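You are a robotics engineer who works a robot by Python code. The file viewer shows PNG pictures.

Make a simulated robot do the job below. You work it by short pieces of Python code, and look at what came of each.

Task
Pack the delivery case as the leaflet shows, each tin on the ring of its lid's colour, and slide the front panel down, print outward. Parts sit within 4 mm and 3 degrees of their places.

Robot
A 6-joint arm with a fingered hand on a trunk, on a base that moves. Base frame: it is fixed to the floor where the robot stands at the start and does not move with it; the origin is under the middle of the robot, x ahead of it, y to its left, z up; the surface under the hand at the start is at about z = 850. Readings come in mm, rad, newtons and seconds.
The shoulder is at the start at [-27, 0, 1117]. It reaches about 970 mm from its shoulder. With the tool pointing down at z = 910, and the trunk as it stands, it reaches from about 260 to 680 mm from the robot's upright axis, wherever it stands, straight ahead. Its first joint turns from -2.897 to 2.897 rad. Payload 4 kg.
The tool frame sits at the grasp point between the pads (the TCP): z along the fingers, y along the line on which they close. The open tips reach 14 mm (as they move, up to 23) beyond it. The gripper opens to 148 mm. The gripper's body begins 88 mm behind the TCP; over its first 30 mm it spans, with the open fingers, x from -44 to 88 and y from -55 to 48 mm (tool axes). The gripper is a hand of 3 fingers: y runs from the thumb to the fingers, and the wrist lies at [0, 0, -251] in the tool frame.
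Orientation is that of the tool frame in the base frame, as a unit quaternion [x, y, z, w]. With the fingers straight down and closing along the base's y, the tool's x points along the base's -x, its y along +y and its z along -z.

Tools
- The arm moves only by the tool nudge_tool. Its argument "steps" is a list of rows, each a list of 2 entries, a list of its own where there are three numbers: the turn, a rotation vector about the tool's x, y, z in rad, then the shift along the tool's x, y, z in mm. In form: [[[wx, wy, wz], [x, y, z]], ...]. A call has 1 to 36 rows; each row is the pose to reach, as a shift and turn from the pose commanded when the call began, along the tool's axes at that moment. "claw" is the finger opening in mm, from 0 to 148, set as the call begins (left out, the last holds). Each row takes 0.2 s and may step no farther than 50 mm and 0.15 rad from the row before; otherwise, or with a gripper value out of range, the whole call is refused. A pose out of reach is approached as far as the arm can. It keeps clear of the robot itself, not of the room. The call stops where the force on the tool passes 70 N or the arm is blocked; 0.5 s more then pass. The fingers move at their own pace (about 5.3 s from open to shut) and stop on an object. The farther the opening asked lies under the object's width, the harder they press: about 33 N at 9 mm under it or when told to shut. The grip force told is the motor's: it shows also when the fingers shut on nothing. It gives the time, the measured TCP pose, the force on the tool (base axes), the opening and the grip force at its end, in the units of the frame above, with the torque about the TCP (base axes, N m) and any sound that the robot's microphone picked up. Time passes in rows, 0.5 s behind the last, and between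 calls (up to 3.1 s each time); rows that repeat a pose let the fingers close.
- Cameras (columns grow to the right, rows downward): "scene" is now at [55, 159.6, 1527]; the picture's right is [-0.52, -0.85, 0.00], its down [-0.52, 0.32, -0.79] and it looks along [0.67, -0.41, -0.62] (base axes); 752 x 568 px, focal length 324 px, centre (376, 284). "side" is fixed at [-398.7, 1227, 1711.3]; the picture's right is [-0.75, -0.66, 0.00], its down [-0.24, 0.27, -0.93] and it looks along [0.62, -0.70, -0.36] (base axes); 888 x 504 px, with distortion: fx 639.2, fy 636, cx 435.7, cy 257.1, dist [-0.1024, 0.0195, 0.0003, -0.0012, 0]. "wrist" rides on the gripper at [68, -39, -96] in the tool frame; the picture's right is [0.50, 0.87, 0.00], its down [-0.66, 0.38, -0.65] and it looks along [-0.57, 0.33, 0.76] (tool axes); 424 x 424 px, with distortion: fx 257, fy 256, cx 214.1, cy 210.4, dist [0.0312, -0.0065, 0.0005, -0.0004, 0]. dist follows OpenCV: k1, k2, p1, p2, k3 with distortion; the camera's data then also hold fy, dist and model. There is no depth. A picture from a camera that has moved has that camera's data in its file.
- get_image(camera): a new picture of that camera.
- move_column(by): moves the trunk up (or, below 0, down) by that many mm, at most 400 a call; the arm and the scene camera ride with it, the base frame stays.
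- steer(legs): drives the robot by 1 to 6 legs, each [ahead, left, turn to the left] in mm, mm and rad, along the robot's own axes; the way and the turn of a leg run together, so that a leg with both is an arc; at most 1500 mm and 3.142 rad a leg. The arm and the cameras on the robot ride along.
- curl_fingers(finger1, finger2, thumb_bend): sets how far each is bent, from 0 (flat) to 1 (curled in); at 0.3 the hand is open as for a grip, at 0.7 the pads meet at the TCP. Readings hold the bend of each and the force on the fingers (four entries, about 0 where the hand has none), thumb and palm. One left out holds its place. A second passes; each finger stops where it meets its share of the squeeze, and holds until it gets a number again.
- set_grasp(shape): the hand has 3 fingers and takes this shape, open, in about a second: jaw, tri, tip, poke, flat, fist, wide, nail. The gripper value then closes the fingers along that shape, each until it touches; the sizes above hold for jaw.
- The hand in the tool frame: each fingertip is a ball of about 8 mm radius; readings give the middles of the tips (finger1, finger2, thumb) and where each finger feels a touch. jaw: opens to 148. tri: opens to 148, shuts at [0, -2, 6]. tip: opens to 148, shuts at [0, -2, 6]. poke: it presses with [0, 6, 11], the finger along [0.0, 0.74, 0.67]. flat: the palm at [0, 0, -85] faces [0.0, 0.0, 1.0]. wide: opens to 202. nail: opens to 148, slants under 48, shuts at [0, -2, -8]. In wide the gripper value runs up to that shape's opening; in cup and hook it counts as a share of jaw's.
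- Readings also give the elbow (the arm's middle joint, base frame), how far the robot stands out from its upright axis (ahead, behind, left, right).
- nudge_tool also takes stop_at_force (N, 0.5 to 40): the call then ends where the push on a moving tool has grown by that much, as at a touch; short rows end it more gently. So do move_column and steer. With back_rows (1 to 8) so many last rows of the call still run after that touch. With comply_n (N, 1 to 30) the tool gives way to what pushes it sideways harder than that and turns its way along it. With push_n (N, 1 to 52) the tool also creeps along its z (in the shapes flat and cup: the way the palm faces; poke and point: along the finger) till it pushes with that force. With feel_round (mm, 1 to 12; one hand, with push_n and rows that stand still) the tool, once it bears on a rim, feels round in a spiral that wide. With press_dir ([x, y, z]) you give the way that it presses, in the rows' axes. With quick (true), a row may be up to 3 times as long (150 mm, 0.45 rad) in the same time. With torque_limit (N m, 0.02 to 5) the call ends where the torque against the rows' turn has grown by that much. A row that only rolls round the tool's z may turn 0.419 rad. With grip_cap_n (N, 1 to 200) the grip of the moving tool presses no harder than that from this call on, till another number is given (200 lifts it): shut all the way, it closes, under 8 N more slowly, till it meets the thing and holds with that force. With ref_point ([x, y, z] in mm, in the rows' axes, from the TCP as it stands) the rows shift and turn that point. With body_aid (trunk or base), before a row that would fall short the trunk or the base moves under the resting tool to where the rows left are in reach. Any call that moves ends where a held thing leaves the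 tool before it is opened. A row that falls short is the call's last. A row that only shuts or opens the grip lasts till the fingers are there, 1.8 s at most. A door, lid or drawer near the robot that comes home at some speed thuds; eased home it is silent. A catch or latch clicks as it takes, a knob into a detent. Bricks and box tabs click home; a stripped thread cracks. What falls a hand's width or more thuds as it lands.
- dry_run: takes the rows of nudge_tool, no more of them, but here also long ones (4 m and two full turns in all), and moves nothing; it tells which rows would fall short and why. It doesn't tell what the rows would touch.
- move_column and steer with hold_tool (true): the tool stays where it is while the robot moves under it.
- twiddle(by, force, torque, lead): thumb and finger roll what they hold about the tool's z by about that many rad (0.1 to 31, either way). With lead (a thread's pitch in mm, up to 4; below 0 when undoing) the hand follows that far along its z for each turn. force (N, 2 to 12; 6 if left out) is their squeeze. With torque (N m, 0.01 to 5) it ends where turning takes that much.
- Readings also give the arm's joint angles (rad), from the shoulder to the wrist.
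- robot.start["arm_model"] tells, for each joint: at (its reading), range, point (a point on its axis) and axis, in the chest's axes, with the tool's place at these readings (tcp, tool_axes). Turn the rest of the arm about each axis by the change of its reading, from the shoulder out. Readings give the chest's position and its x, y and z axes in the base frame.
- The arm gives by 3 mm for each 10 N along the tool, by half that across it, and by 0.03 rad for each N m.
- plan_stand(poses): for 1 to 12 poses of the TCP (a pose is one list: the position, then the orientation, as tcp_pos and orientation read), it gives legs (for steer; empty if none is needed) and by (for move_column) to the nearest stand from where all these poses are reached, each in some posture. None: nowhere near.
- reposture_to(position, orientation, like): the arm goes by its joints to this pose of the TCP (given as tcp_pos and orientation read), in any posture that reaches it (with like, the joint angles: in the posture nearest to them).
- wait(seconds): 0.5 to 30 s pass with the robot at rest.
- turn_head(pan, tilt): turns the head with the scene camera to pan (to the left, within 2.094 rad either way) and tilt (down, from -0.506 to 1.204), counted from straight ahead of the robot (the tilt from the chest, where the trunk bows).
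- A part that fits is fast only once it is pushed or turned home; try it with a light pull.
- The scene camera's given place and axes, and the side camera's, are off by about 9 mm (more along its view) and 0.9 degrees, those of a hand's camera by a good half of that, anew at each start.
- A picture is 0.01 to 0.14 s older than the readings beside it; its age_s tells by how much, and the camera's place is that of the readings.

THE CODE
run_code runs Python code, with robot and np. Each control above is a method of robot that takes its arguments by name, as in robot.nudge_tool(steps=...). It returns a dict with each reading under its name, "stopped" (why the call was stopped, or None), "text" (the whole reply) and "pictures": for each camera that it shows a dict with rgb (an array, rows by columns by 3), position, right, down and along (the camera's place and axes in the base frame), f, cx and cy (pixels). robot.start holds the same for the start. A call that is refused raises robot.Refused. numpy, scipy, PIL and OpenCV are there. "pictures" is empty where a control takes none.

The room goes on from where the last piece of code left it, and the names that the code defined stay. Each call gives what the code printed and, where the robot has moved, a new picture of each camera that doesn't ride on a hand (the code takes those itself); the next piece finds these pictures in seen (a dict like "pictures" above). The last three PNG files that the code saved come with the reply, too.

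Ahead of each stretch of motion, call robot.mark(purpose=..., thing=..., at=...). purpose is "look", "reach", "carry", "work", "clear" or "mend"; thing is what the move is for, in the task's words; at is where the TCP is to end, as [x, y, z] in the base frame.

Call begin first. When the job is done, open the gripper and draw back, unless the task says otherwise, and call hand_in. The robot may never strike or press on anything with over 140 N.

Request:
begin()

```text
The code runs in /workdir/runs/start0.
t: 0.0
tcp_pos: [273.3, -211.0, 1257.6]
orientation: [-0.001, 1.0, -0.002, -0.001]
wrist_force: [-0.2, -0.3, -0.1]
wrist_torque: [0.01, 0.0, -0.02]
finger_gap: 148.1
finger_force: 0.0
shape: jaw
bend: [0.3, 0.3, 0.3]
finger forces: [0.0, 0.0, 0.0, 0.1, 0.0, 0.1]
fingertips: [[70.2, 41.6, 6.3], [-70.9, 41.9, 5.7], [0.3, -81.7, 6.1]]
joint angles: [0.714, -0.159, 0.0, 1.684, 0.089, 1.511, -2.285]
elbow: [8.7, 10.9, 1490.5]
trunk travel left (down, up): [-267.0, 50.0]
robot x, y, heading: [0.5, -2.4, -0.003]
stands out: [356.0, 283.0, 364.0, 302.0]
chest position: [-56.9, -0.2, 1121.0]
chest axes: [[0.9902, 0.0, -0.14], [0.0, 1.0, 0.0], [0.14, 0.0, 0.9902]]
head pan, tilt: [-0.55, 0.663]
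at 0 s; pictures: scene, side
```

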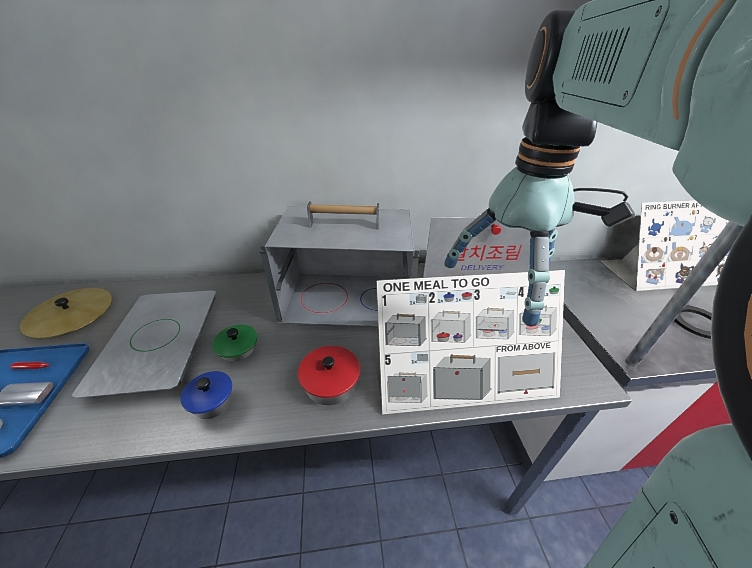

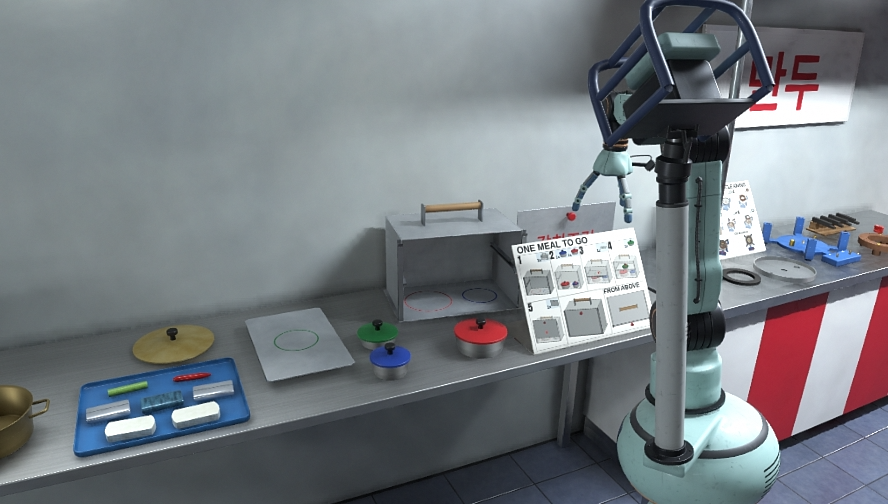

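```python
from PIL import Image
import cv2, json
print(robot.start.keys())
print({k:v for k,v in robot.start.items() if k not in('pictures',)})
def save(a,name,box=None,s=1):
    im=Image.fromarray(a)
    if box: im=im.crop(box)
    if s!=1: im=im.resize((int(im.width*s),int(im.height*s)),Image.LANCZOS)
    im.save(name)
P=robot.start['pictures']
for k in P: print(k,{a:b for a,b in P[k].items() if a!='rgb'})
save(P['scene']['rgb'],'a.png',(370,260,580,420),6)
save(P['side']['rgb'],'b.png',(500,220,670,365),7)
w=robot.get_image(camera='wrist')
print(w.keys())
save(w['pictures']['wrist']['rgb'],'c.png',None,2)
```

```text
dict_keys(['stopped', 'text', 't', 'tcp_pos', 'orientation', 'wrist_force', 'wrist_torque', 'finger_gap', 'finger_force', 'shape', 'bend', 'finger forces', 'fingertips', 'joint angles', 'elbow', 'trunk travel left (down, up)', 'robot x, y, heading', 'stands out', 'chest position', 'chest axes', 'head pan, tilt', 'pictures', 'arm_model'])
{'stopped': None, 'text': 't: 0.0\ntcp_pos: [273.3, -211.0, 1257.6]\norientation: [-0.001, 1.0, -0.002, -0.001]\nwrist_force: [-0.2, -0.3, -0.1]\nwrist_torque: [0.01, 0.0, -0.02]\nfinger_gap: 148.1\nfinger_force: 0.0\nshape: jaw\nbend: [0.3, 0.3, 0.3]\nfinger forces: [0.0, 0.0, 0.0, 0.1, 0.0, 0.1]\nfingertips: [[70.2, 41.6, 6.3], [-70.9, 41.9, 5.7], [0.3, -81.7, 6.1]]\njoint angles: [0.714, -0.159, 0.0, 1.684, 0.089, 1.511, -2.285]\nelbow: [8.7, 10.9, 1490.5]\ntrunk travel left (down, up): [-267.0, 50.0]\nrobot x, y, heading: [0.5, -2.4, -0.003]\nstands out: [356.0, 283.0, 364.0, 302.0]\nchest position: [-56.9, -0.2, 1121.0]\nchest axes: [[0.9902, 0.0, -0.14], [0.0, 1.0, 0.0], [0.14, 0.0, 0.9902]]\nhead pan, tilt: [-0.55, 0.663]', 't': 0.0, 'tcp_pos': [273.3, -211.0, 1257.6], 'orientation': [-0.001, 1.0, -0.002, -0.001],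 'wrist_force': [-0.2, -0.3, -0.1], 'wrist_torque': [0.01, 0.0, -0.02], 'finger_gap': 148.1, 'finger_force': 0.0, 'shape': 'jaw', 'bend': [0.3, 0.3, 0.3], 'finger forces': [0.0, 0.0, 0.0, 0.1, 0.0, 0.1], 'fingertips': [[70.2, 41.6, 6.3], [-70.9, 41.9, 5.7], [0.3, -81.7, 6.1]], 'joint angles': [0.714, -0.159, 0.0, 1.684, 0.089, 1.511, -2.285], 'elbow': [8.7, 10.9, 1490.5], 'trunk travel left (down, up)': [-267.0, 50.0], 'robot x, y, heading': [0.5, -2.4, -0.003], 'stands out': [356.0, 283.0, 364.0, 302.0], 'chest position': [-56.9, -0.2, 1121.0], 'chest axes': [[0.9902, 0.0, -0.14], [0.0, 1.0, 0.0], [0.14, 0.0, 0.9902]], 'head pan, tilt': [-0.55, 0.663], 'arm_model': {'at': [0.71384, -0.1597, 0.0, 1.68372, 0.08849, 1.51093, -2.28481], 'range': [[-2.86234, 2.86234], [-1.46608, 2.05949], [0.0, 0.0], [0.03491, 2.56563], [-2.86234, 2.86234], [-2.00713, 2.00713], [-3.00197, 3.00197]], 'point': [[30.0, 0.0, -167.5], [30.0, 0.0, 0.0], [16.5, 11.7, 110.9], [13.4, 14.4, 375.7], [95.5, -56.8, 418.8], [273.0, -210.5, 429.8], [282.6, -210.7, 360.5]], 'axis': [[0.0, 0.0, -1.0], [0.6547, 0.7559, 0.0], [0.0, 0.0, 0.0], [0.6547, 0.7559, 0.0], [0.755, -0.654, 0.0467], [0.649, 0.7556, 0.0883], [0.1381, -0.0029, -0.9904]], 'slides': [False, False, False, False, False, False, False], 'tcp': [307.6, -211.2, 181.5], 'tool_axes': [[-0.9904, 0.0002, -0.1381], [0.0006, 1.0, -0.0029], [0.1381, -0.0029, -0.9904]]}}
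scene {'position': array([  55. ,  159.6, 1527. ]), 'right': array([-0.5224, -0.8527,  0.    ]), 'down': array([-0.5249,  0.3216, -0.788 ]), 'along': array([ 0.672 , -0.4117, -0.6156]), 'f': 323.6, 'cx': 376.0, 'cy': 284.0, 'age_s': 0.028}
wrist {'position': array([ 204.7, -249.9, 1354.8]), 'right': array([-0.4996,  0.8662, -0.0014]), 'down': array([0.6567, 0.3799, 0.6515]), 'along': array([ 0.5649,  0.3246, -0.7587]), 'f': 257.0, 'cx': 214.1, 'cy': 210.4, 'fy': 256.0, 'dist': array([ 0.0312, -0.0065,  0.0005, -0.0004,  0.    ]), 'model': 'radial', 'age_s': 0.025}
side {'position': array([-398.7, 1227. , 1711.3]), 'right': array([-0.7477, -0.6641,  0.    ]), 'down': array([-0.2381,  0.268 , -0.9335]), 'along': array([ 0.6199, -0.698 , -0.3585]), 'f': 639.2, 'cx': 435.7, 'cy': 257.1, 'fy': 636.0, 'dist': array([-0.1024,  0.0195,  0.0003, -0.0012,  0.    ]), 'model': 'radial', 'age_s': 0.041}
dict_keys(['stopped', 'text', 'taken', 'pictures'])
at 0 s; pictures: a.png, b.png, c.png
```

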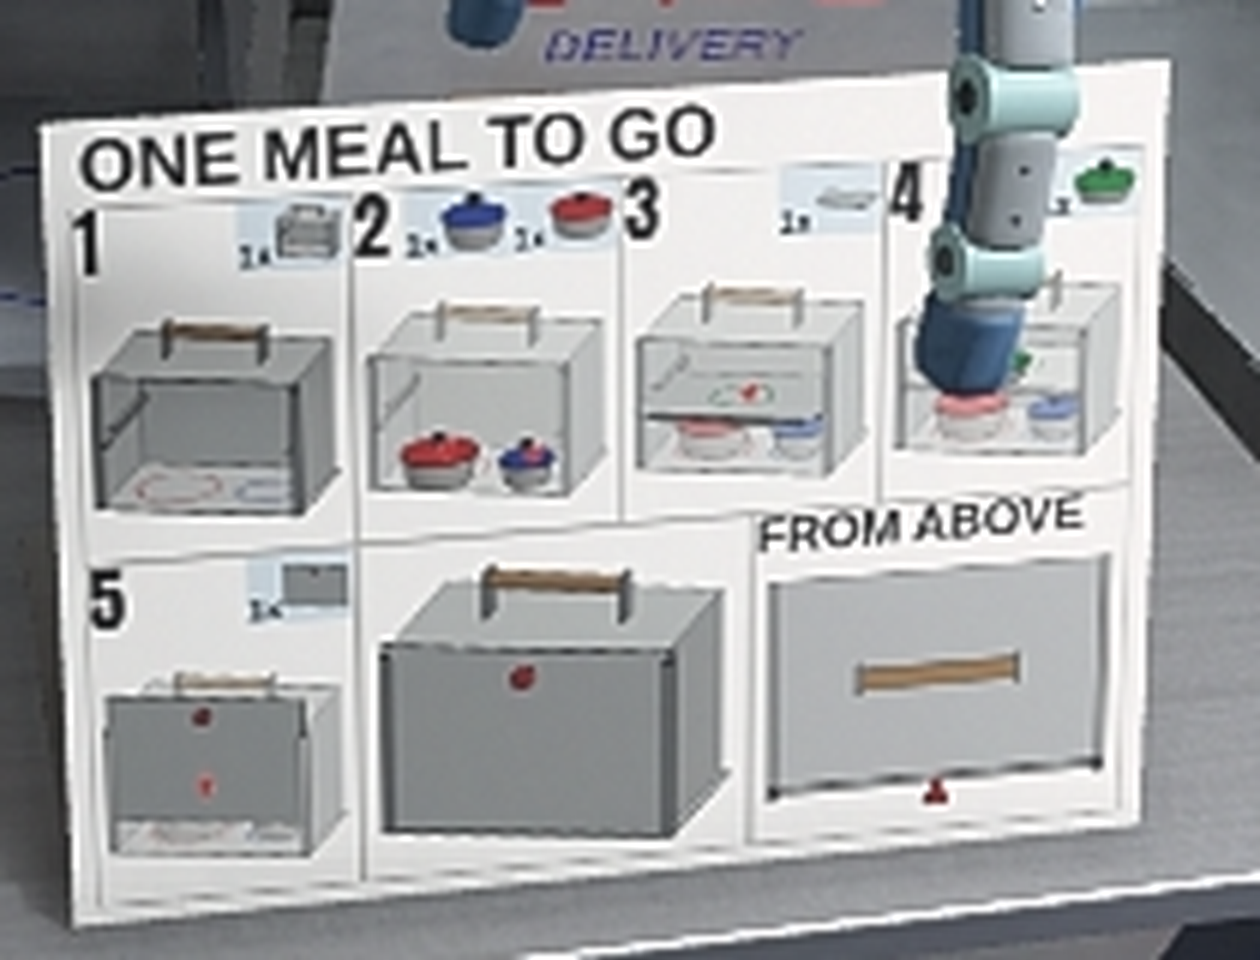

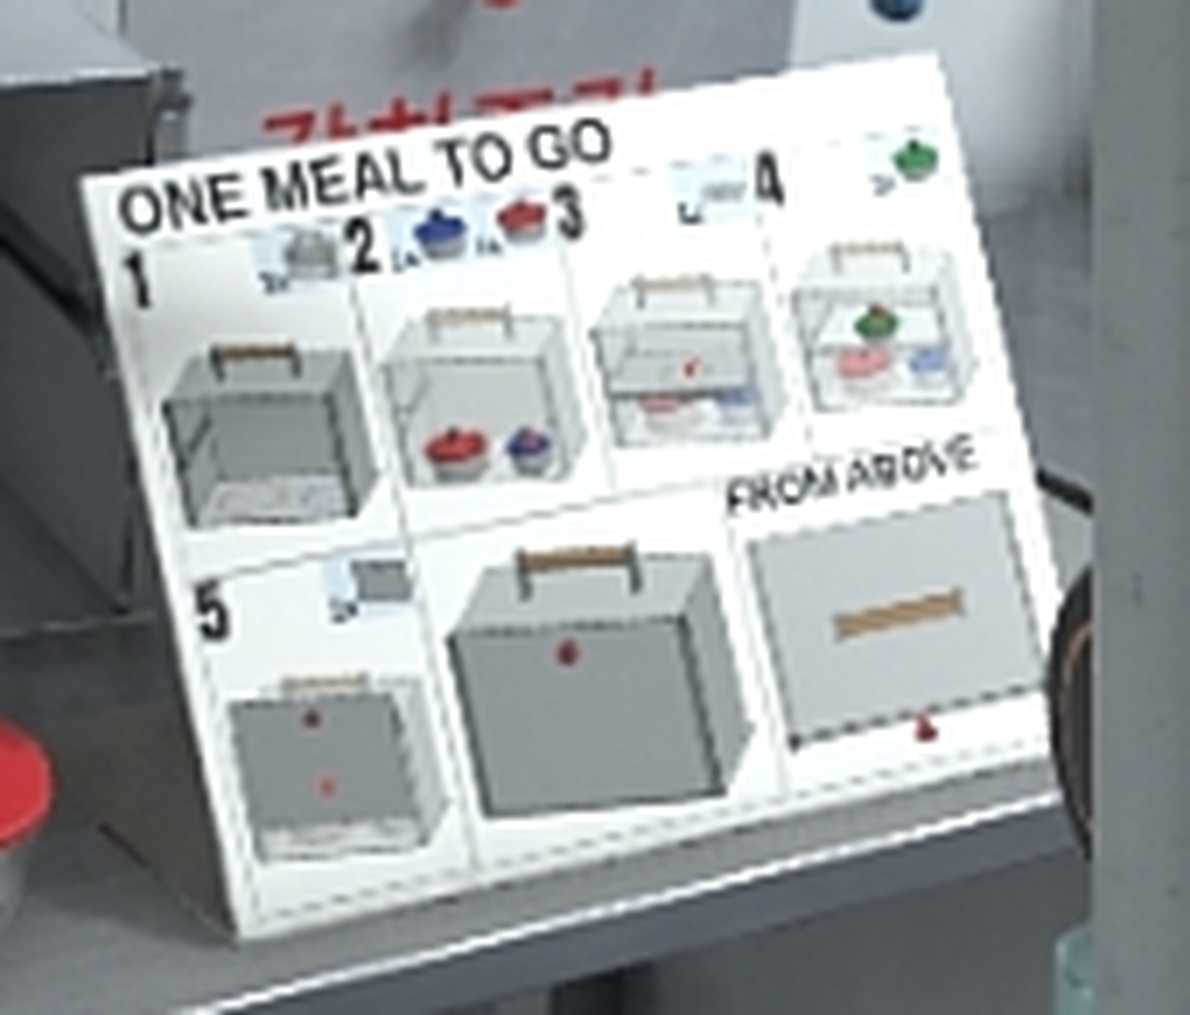

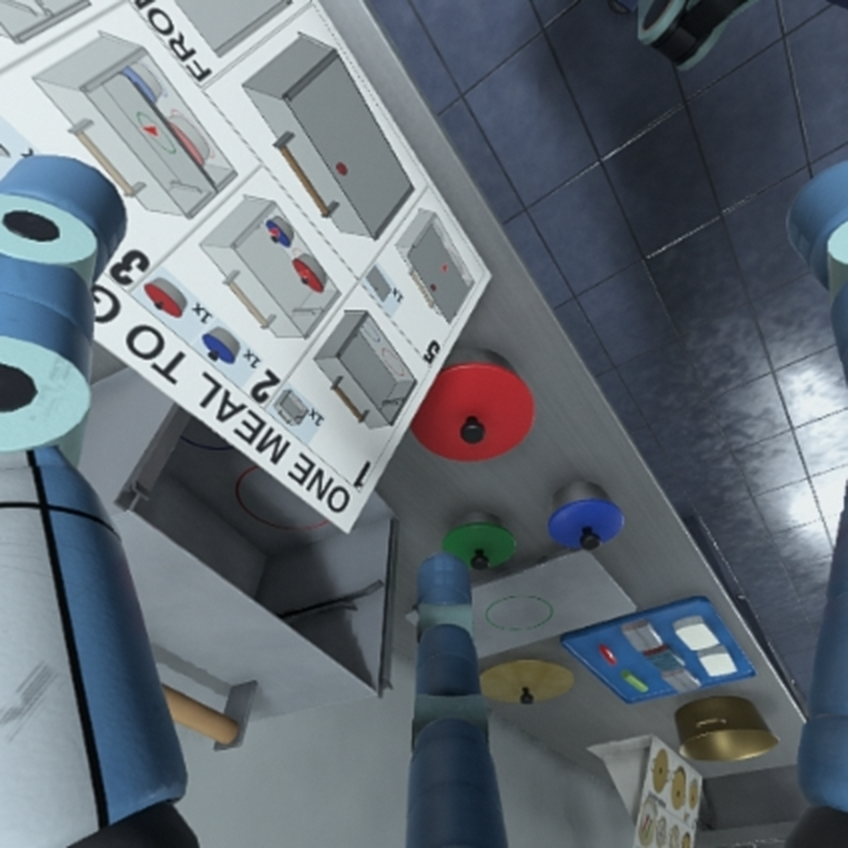

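```python
def avg(cam,n=6):
    ims=[robot.get_image(camera=cam)['pictures'][cam] for _ in range(n)]
    d=dict(ims[-1]); d['rgb']=np.clip(np.mean([i['rgb'].astype(float) for i in ims],0)+.5,0,255).astype(np.uint8)
    return d
S0=avg('scene');D0=avg('side');W0=avg('wrist')
save(S0['rgb'],'a.png',(245,185,545,345),5)
save(D0['rgb'],'b.png',(370,180,630,345),6)
save(S0['rgb'],'c.png',(60,270,380,435),5)
```

```text
at 0 s; pictures: a.png, b.png, c.png
```

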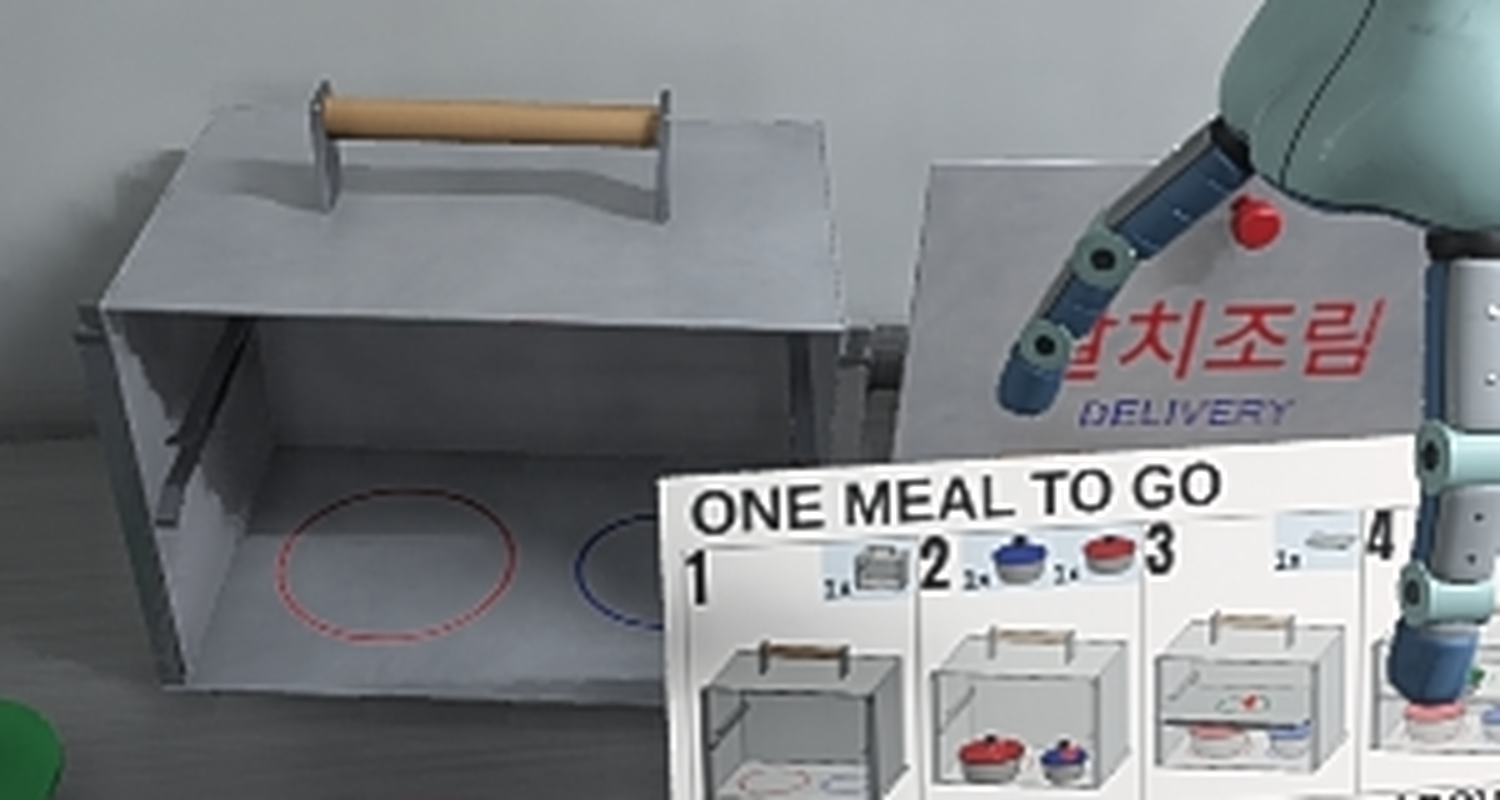

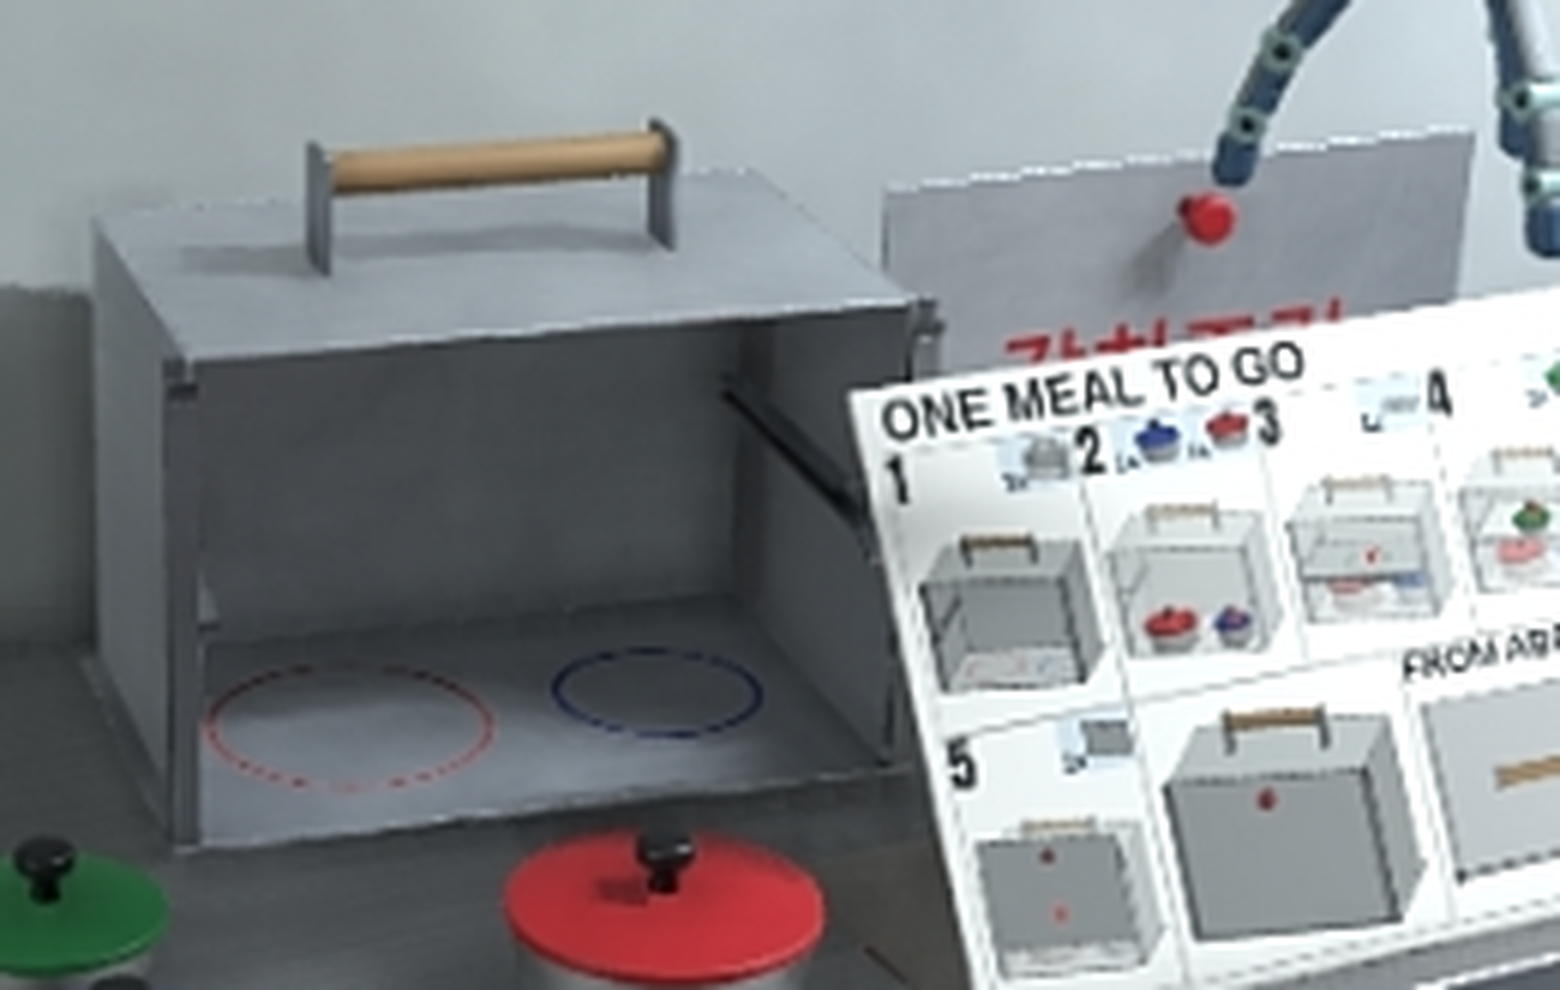

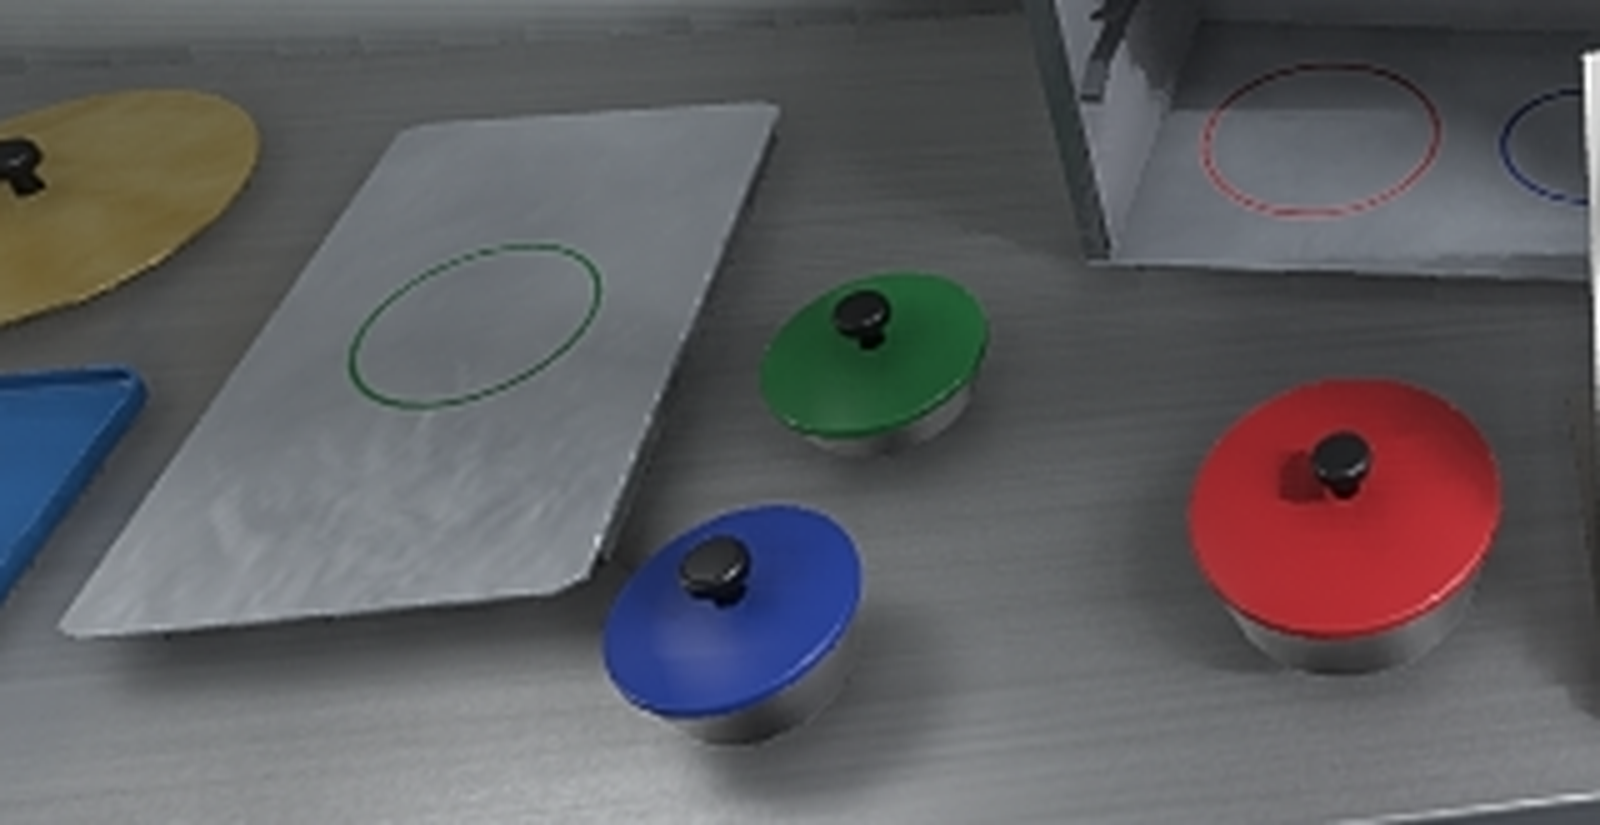

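```python
save(D0['rgb'],'a.png',(235,295,430,395),8)
save(np.ascontiguousarray(np.array(Image.fromarray(W0['rgb']).resize((424*5,424*5),Image.LANCZOS).rotate(-142+360,Image.BICUBIC,center=(600,600)))),'b.png',(0,0,1400,1300),1)
save(W0['rgb'],'c.png',(40,170,330,390),5)
```

```text
at 0 s; pictures: a.png, b.png, c.png
```

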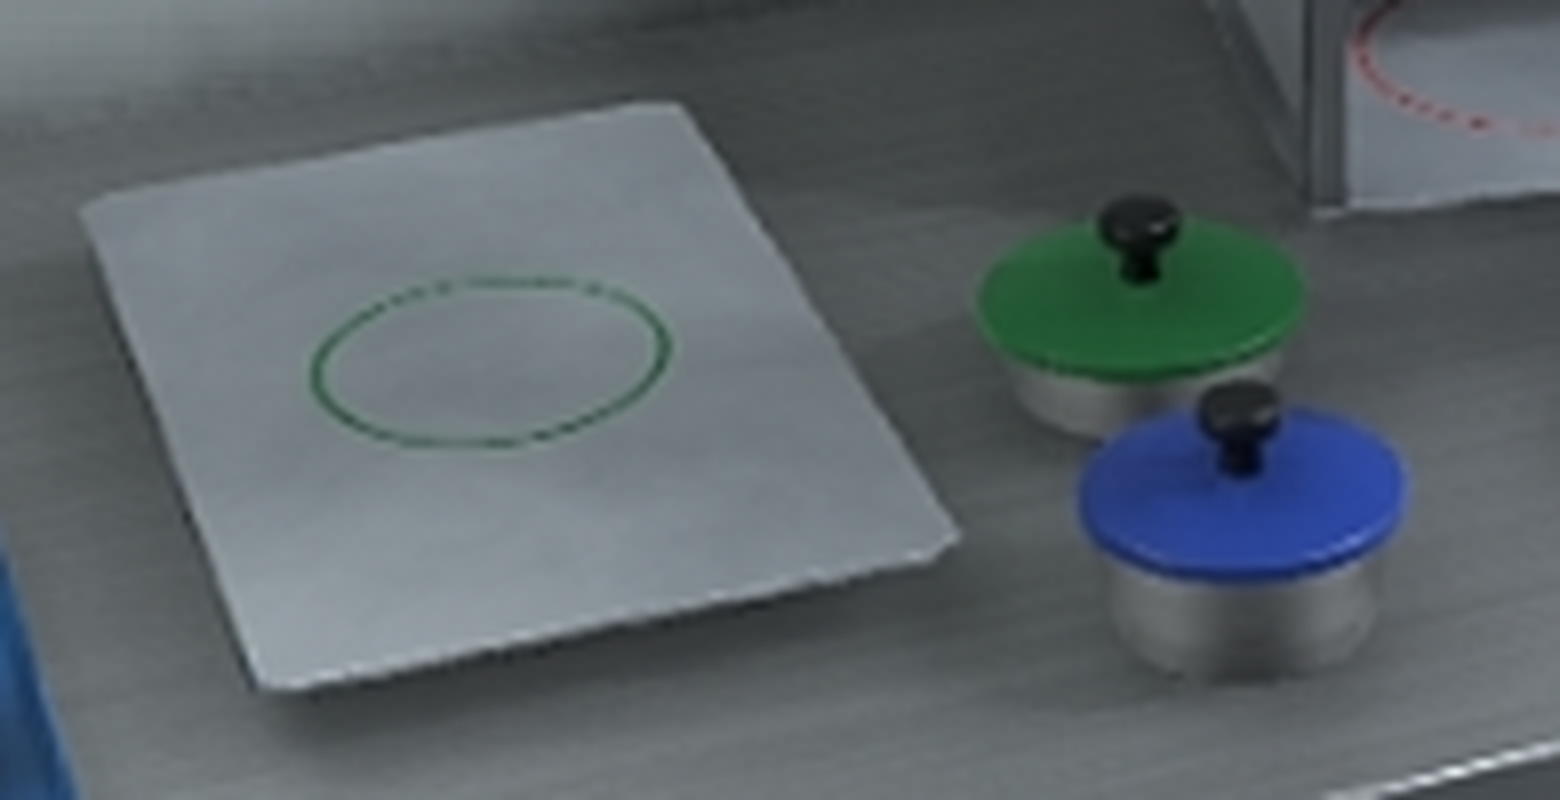

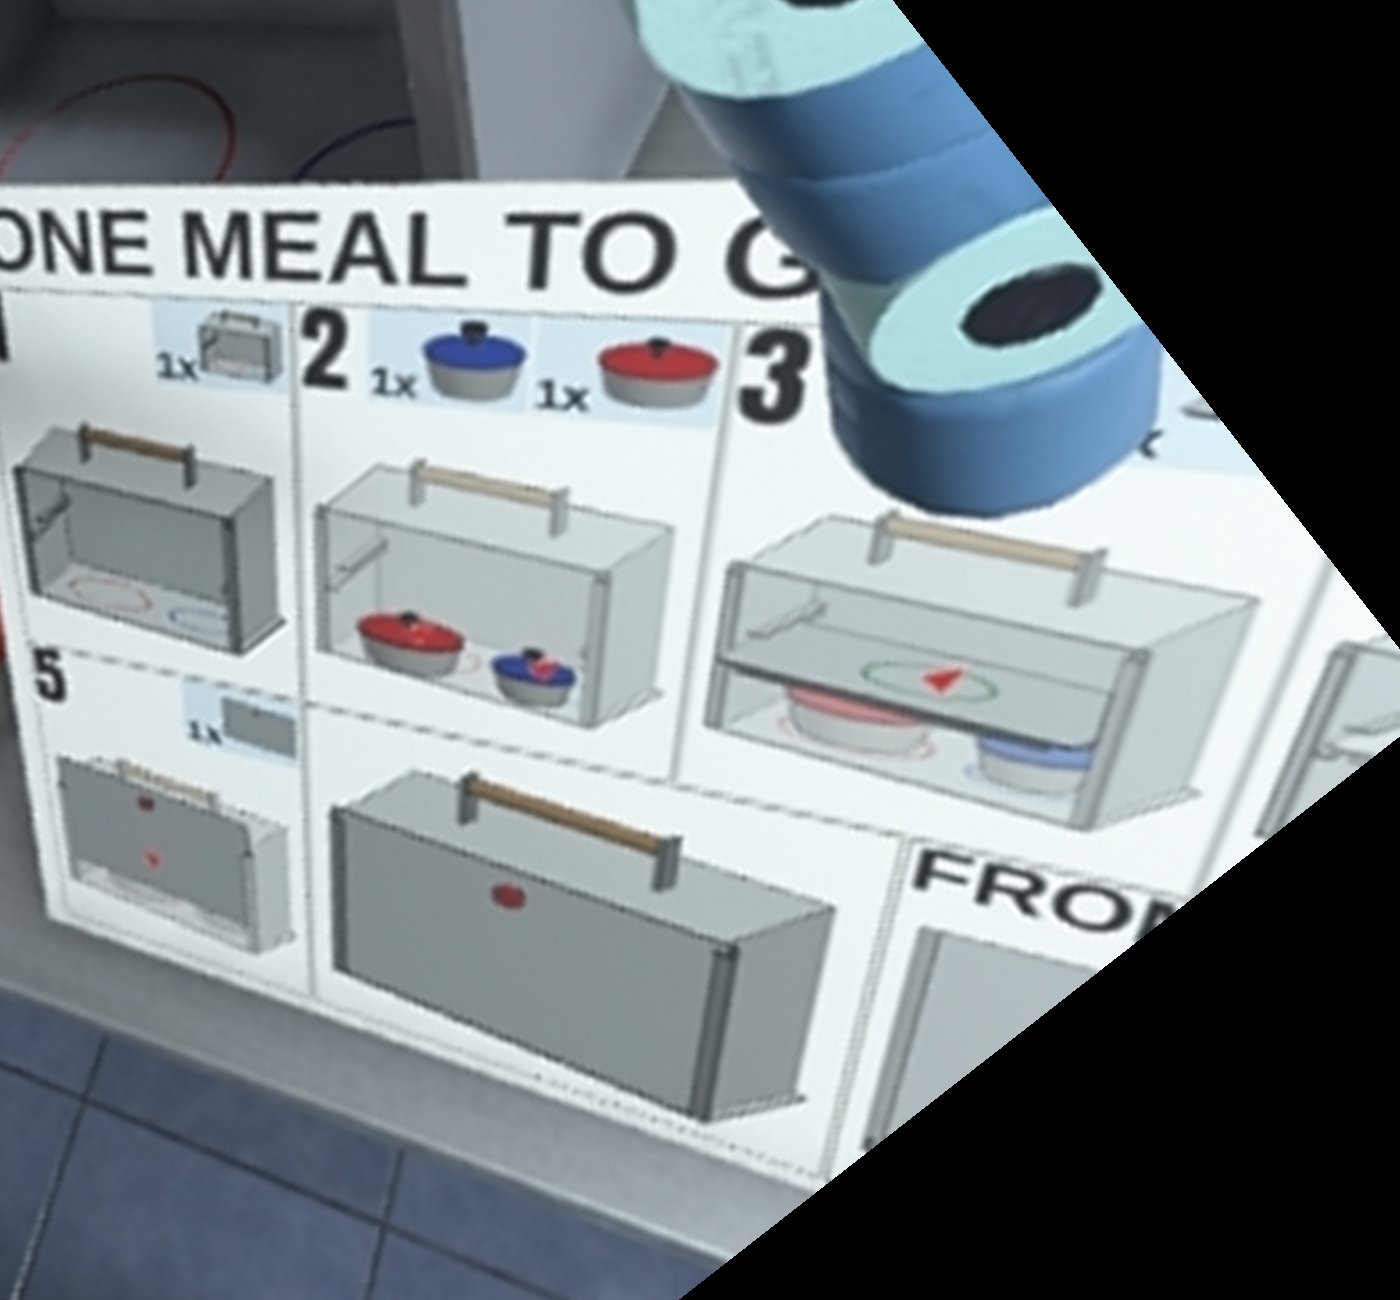

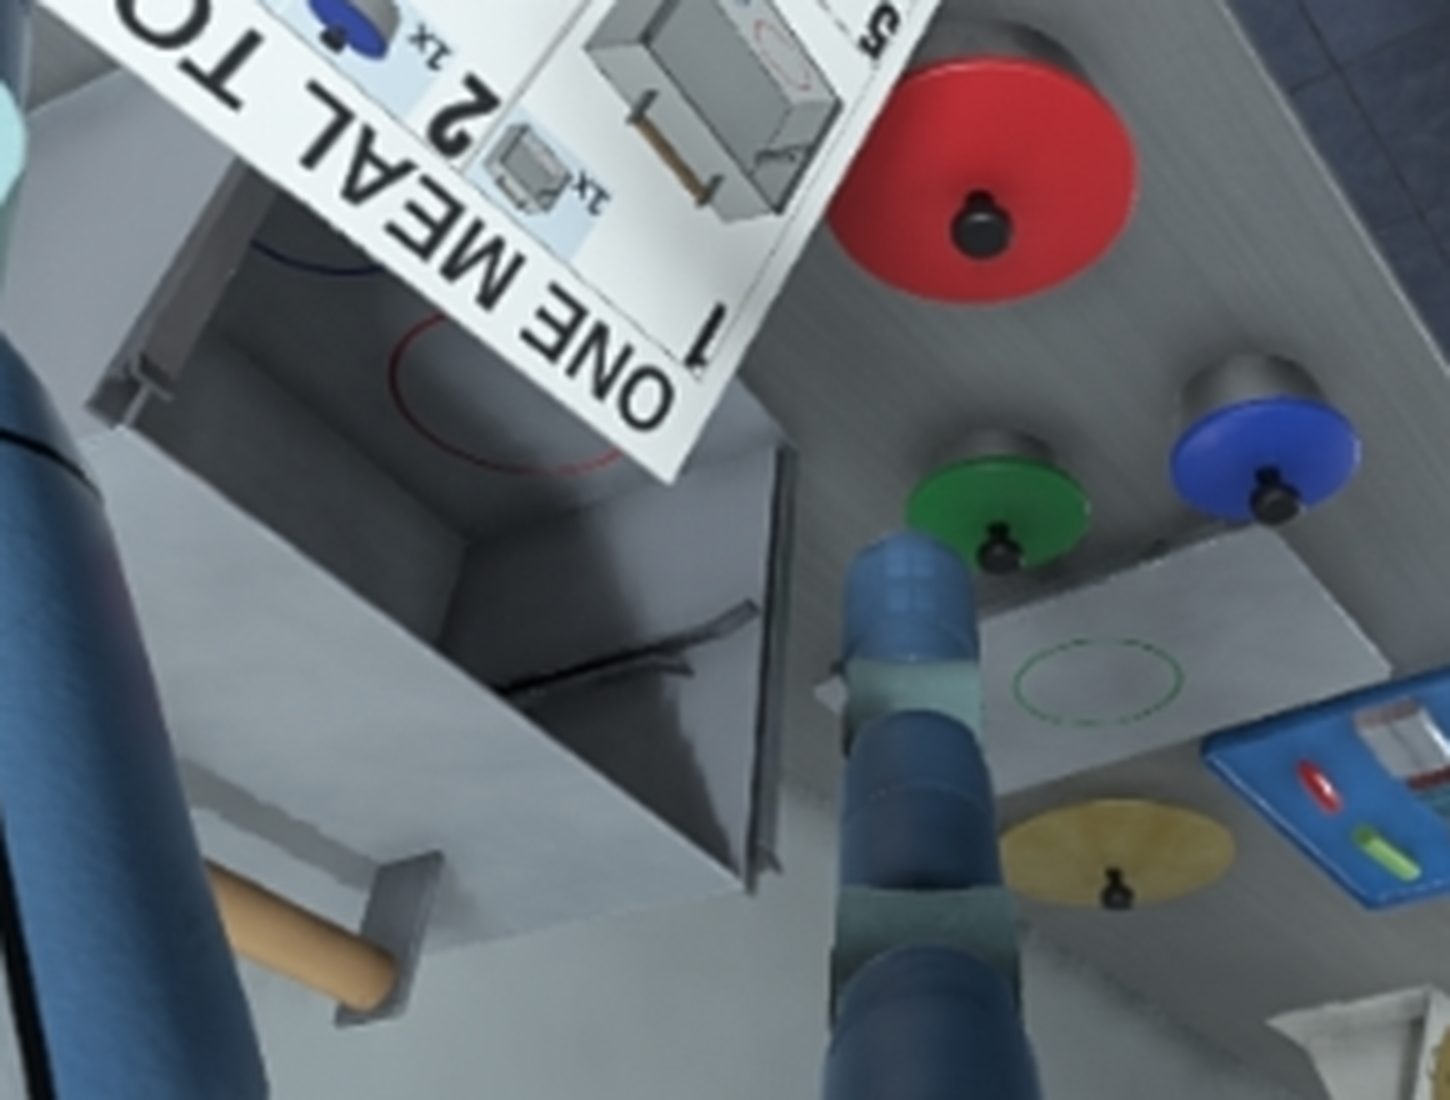

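```python
from scipy.spatial.transform import Rotation as Rot
from scipy.optimize import least_squares
np.set_printoptions(precision=2,suppress=True,linewidth=160)
def camR(c): 
    R=np.array([c['right'],c['down'],c['along']]).T
    u,s,vt=np.linalg.svd(R); return u@vt
def corr(c,d):
    R=camR(c); o=dict(c); o['position']=np.array(c['position'])+R@d[:3]; R2=R@Rot.from_rotvec(d[3:6]).as_matrix()
    o['right'],o['down'],o['along']=R2.T; return o
def proj(c,X):
    X=np.atleast_2d(X); p=(X-c['position'])@camR(c); x=p[:,0]/p[:,2]; y=p[:,1]/p[:,2]
    if 'dist' in c:
        k1,k2,p1,p2,k3=c['dist']; r2=x*x+y*y; g=1+k1*r2+k2*r2**2+k3*r2**3
        x,y=x*g+2*p1*x*y+p2*(r2+2*x*x), y*g+p1*(r2+2*y*y)+2*p2*x*y
    return np.c_[c['f']*x+c['cx'],c.get('fy',c['f'])*y+c['cy']]
def ray(c,uv):
    uv=np.atleast_2d(np.array(uv,float)); xd=(uv[:,0]-c['cx'])/c['f']; yd=(uv[:,1]-c['cy'])/c.get('fy',c['f']); x,y=xd.copy(),yd.copy()
    if 'dist' in c:
        k1,k2,p1,p2,k3=c['dist']
        for _ in range(20):
            r2=x*x+y*y; g=1+k1*r2+k2*r2**2+k3*r2**3
            x,y=(xd-2*p1*x*y-p2*(r2+2*x*x))/g,(yd-p1*(r2+2*y*y)-2*p2*x*y)/g
    d=np.c_[x,y,np.ones_like(x)]@camR(c).T
    return d/np.linalg.norm(d,axis=1)[:,None]
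def onz(c,uv,z):
    d=ray(c,uv); t=(z-c['position'][2])/d[:,2]; return c['position']+d*t[:,None]
def tri(obs):
    A=np.zeros((3,3));b=np.zeros(3)
    for c,uv in obs:
        d=ray(c,uv)[0];M=np.eye(3)-np.outer(d,d);A+=M;b+=M@c['position']
    return np.linalg.solve(A,b)
def cr(x0,y0,s): return lambda X,Y:(x0+X/s,y0+Y/s)
sa=cr(245,185,5);sc=cr(60,270,5);sl=cr(370,260,6);db=cr(370,180,6);da=cr(235,295,8);dl=cr(500,220,7);wc=cr(40,170,5);w2=cr(0,0,2)
OBS={
'cBL':dict(s=sa(217,108),d=db(93,218)),'cBR':dict(s=sa(822,122),d=db(745,170)),
'cFL':dict(s=sa(103,307),d=db(187,361),w=wc(745,885)),'cFR':dict(s=sa(845,329),d=db(915,299),w=wc(120,428)),
'kg':dict(s=sc(862,312),d=da(1140,216),w=wc(1000,556)),'kb':dict(s=sc(714,563),d=da(1240,401),w=wc(1277,505)),'kr':dict(s=sc(1341,455),d=db(665,846),w=wc(981,234)),
'lTL':dict(s=sl(40,125),d=dl(80,177),w=wc(671,484)),'lTR':dict(s=sl(1170,60),d=dl(937,52)),'lBL':dict(s=sl(75,927),d=dl(240,938),w=w2(492,276)),
'pTL':dict(s=sa(932,165),d=db(885,190)),'pk':dict(s=sa(1257,226),d=db(1213,219)),
'rg':dict(s=sc(478,323),d=da(490,361),w=wc(1098,683)),
'rr':dict(s=sa(397,563),d=db(350,724)),
'sNL':dict(s=sc(60,632),d=da(260,688),w=wc(1392,670)),
'sFR':dict(s=sc(779,105),d=da(680,103)),
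'flBL':dict(s=sa(275,447),w=wc(467,541)),
'flFL':dict(s=sa(163,688),d=db(173,853),w=wc(797,447)),
'hL':dict(s=sa(328,212),d=db(328,275),w=wc(442,853)),
'hR':dict(s=sa(665,222),d=db(675,250)),
}
C0=dict(s=S0,d=D0,w=W0)
names=list(OBS)
X0=np.array([tri([(C0[k],v) for k,v in OBS[n].items()]) for n in names])
def res(p):
    cs={k:corr(C0[k],p[6*i:6*i+6]) for i,k in enumerate('sdw')}
    X=p[18:].reshape(-1,3); r=[]
    for n,x in zip(names,X):
        for k,v in OBS[n].items(): r+=list((proj(cs[k],x)[0]-v)/0.5)
    for i,sg in enumerate((1,1,.55)): r+=list(p[6*i:6*i+3]/(5*sg))+list(p[6*i+3:6*i+6]/(0.009*sg))
    return np.array(r)
o=least_squares(res,np.r_[np.zeros(18),X0.ravel()],loss='soft_l1',x_scale=np.r_[[1,1,1,.002,.002,.002]*3,np.ones(X0.size)])
print(o.x[:18].reshape(3,6)*[1,1,1,57.3,57.3,57.3]); 
CC={k:corr(C0[k],o.x[6*i:6*i+6]) for i,k in enumerate('sdw')}
PT=dict(zip(names,o.x[18:].reshape(-1,3)))
for n in names: print(n,PT[n],[ (proj(CC[k],PT[n])[0]-v).round(1) for k,v in OBS[n].items()])
```

```text
[[ 5.35 -3.9   2.3   0.18  1.   -0.38]
 [ 1.69  1.05 -1.8  -0.12  0.69 -0.23]
 [ 1.06  0.66  0.91 -0.21  0.03  0.12]]
cBL [ 969.29 -114.45 1109.15] [array([0. , 0.1]), array([-0. , -0.1])]
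cBR [ 776.65 -426.44 1105.26] [array([0., 0.]), array([-0., -0.])]
cFL [ 776.87   14.15 1109.98] [array([-0.2, -0.1]), array([ 0. , -0.3]), array([-0. , -0.3])]
cFR [ 574.04 -289.6  1110.08] [array([ 0.3, -0.1]), array([-0.2,  0.1]), array([0.1, 0. ])]
kg [740.16 148.8  913.7 ] [array([ 0.2, -0.2]), array([0. , 0.3]), array([0.1, 0.2])]
kb [603.46 237.54 929.65] [array([ 0. , -0.1]), array([0. , 0.1]), array([0.1, 0. ])]
kr [512.27 -15.32 934.03] [array([0.1, 0.2]), array([-0.2, -0.3]), array([-0. , -0.1])]
lTL [ 511.07 -141.62 1116.75] [array([ 0. , -0.1]), array([-0. ,  0.1]), array([ 0., -0.])]
lTR [ 329.6  -525.88 1115.65] [array([-0.1, -0. ]), array([0.1, 0. ])]
lBL [374.13 -75.65 857.83] [array([-0.2, -0. ]), array([ 0.1, -0. ]), array([-0. , -0.1])]
pTL [ 698.13 -447.59 1105.12] [array([-0. , -0.1]), array([0. , 0.1])]
pk [ 578.76 -596.86 1080.03] [array([-0., -0.]), array([0., 0.])]
rg [874.26 325.3  880.53] [array([ 0. , -0.1]), array([-0.1, -0.1]), array([ 0.2, -0.3])]
rr [ 805.86 -134.86  859.98] [array([-0.1, -0.2]), array([0.1, 0.1])]
sNL [762.01 497.64 878.04] [array([-0.1,  0.1]), array([0.1, 0.1]), array([-0.4,  0.3])]
sFR [985.36 151.77 880.09] [array([0.1, 0.2]), array([-0.1, -0.2])]
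flBL [ 967.23 -116.42  857.04] [array([-0. , -0.1]), array([ 0. , -0.1])]
flFL [776.72  28.   855.5 ] [array([-0. ,  0.1]), array([0.1, 0.2]), array([-0.1,  0.4])]
hL [ 807.17 -117.86 1112.32] [array([0. , 0.1]), array([0. , 0.1]), array([-0. ,  0.1])]
hR [ 705.84 -268.38 1112.42] [array([0.1, 0.1]), array([-0.1, -0.2])]
at 0 s; pictures: none, as the robot has not moved
```

```python
def ortho(c,z,x0,x1,y0,y1,s=1.0,grid=100):
    xs=np.arange(x1,x0,-1/s);ys=np.arange(y1,y0,-1/s);Y,X=np.meshgrid(ys,xs)
    Pn=np.c_[X.ravel(),Y.ravel(),np.full(X.size,z)]
    uv=proj(c,Pn)-.5
    uv[((Pn-c['position'])@c['along'])<10]=-10
    im=cv2.remap(c['rgb'],uv[:,0].reshape(X.shape).astype(np.float32),uv[:,1].reshape(X.shape).astype(np.float32),cv2.INTER_CUBIC)
    if grid:
        for x in range(int(np.ceil(x0/grid)*grid),int(x1),grid):
            for y in range(int(np.ceil(y0/grid)*grid),int(y1),grid):
                cv2.drawMarker(im,(int((y1-y)*s),int((x1-x)*s)),(255,255,0),cv2.MARKER_CROSS,7)
            cv2.putText(im,str(x),(0,int((x1-x)*s)),0,.4,(255,255,0))
        for y in range(int(np.ceil(y0/grid)*grid),int(y1),grid): cv2.putText(im,str(y),(int((y1-y)*s)-10,12),0,.4,(255,255,0))
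    return im
save(ortho(CC['s'],853,-200,1400,-1000,900,.75),'a.png')
save(D0['rgb'],'b.png',(540,0,860,504),2.5)
save(ortho(CC['d'],853,-200,1400,-1000,900,.75),'c.png')
print(onz(CC['s'],[(0,474),(300,440),(630,401)],853))
```

```text
[[ 655.21  610.58  853.  ]
 [ 418.33  100.89  853.  ]
 [  99.81 -593.59  853.  ]]
at 0 s; pictures: a.png, b.png, c.png
```

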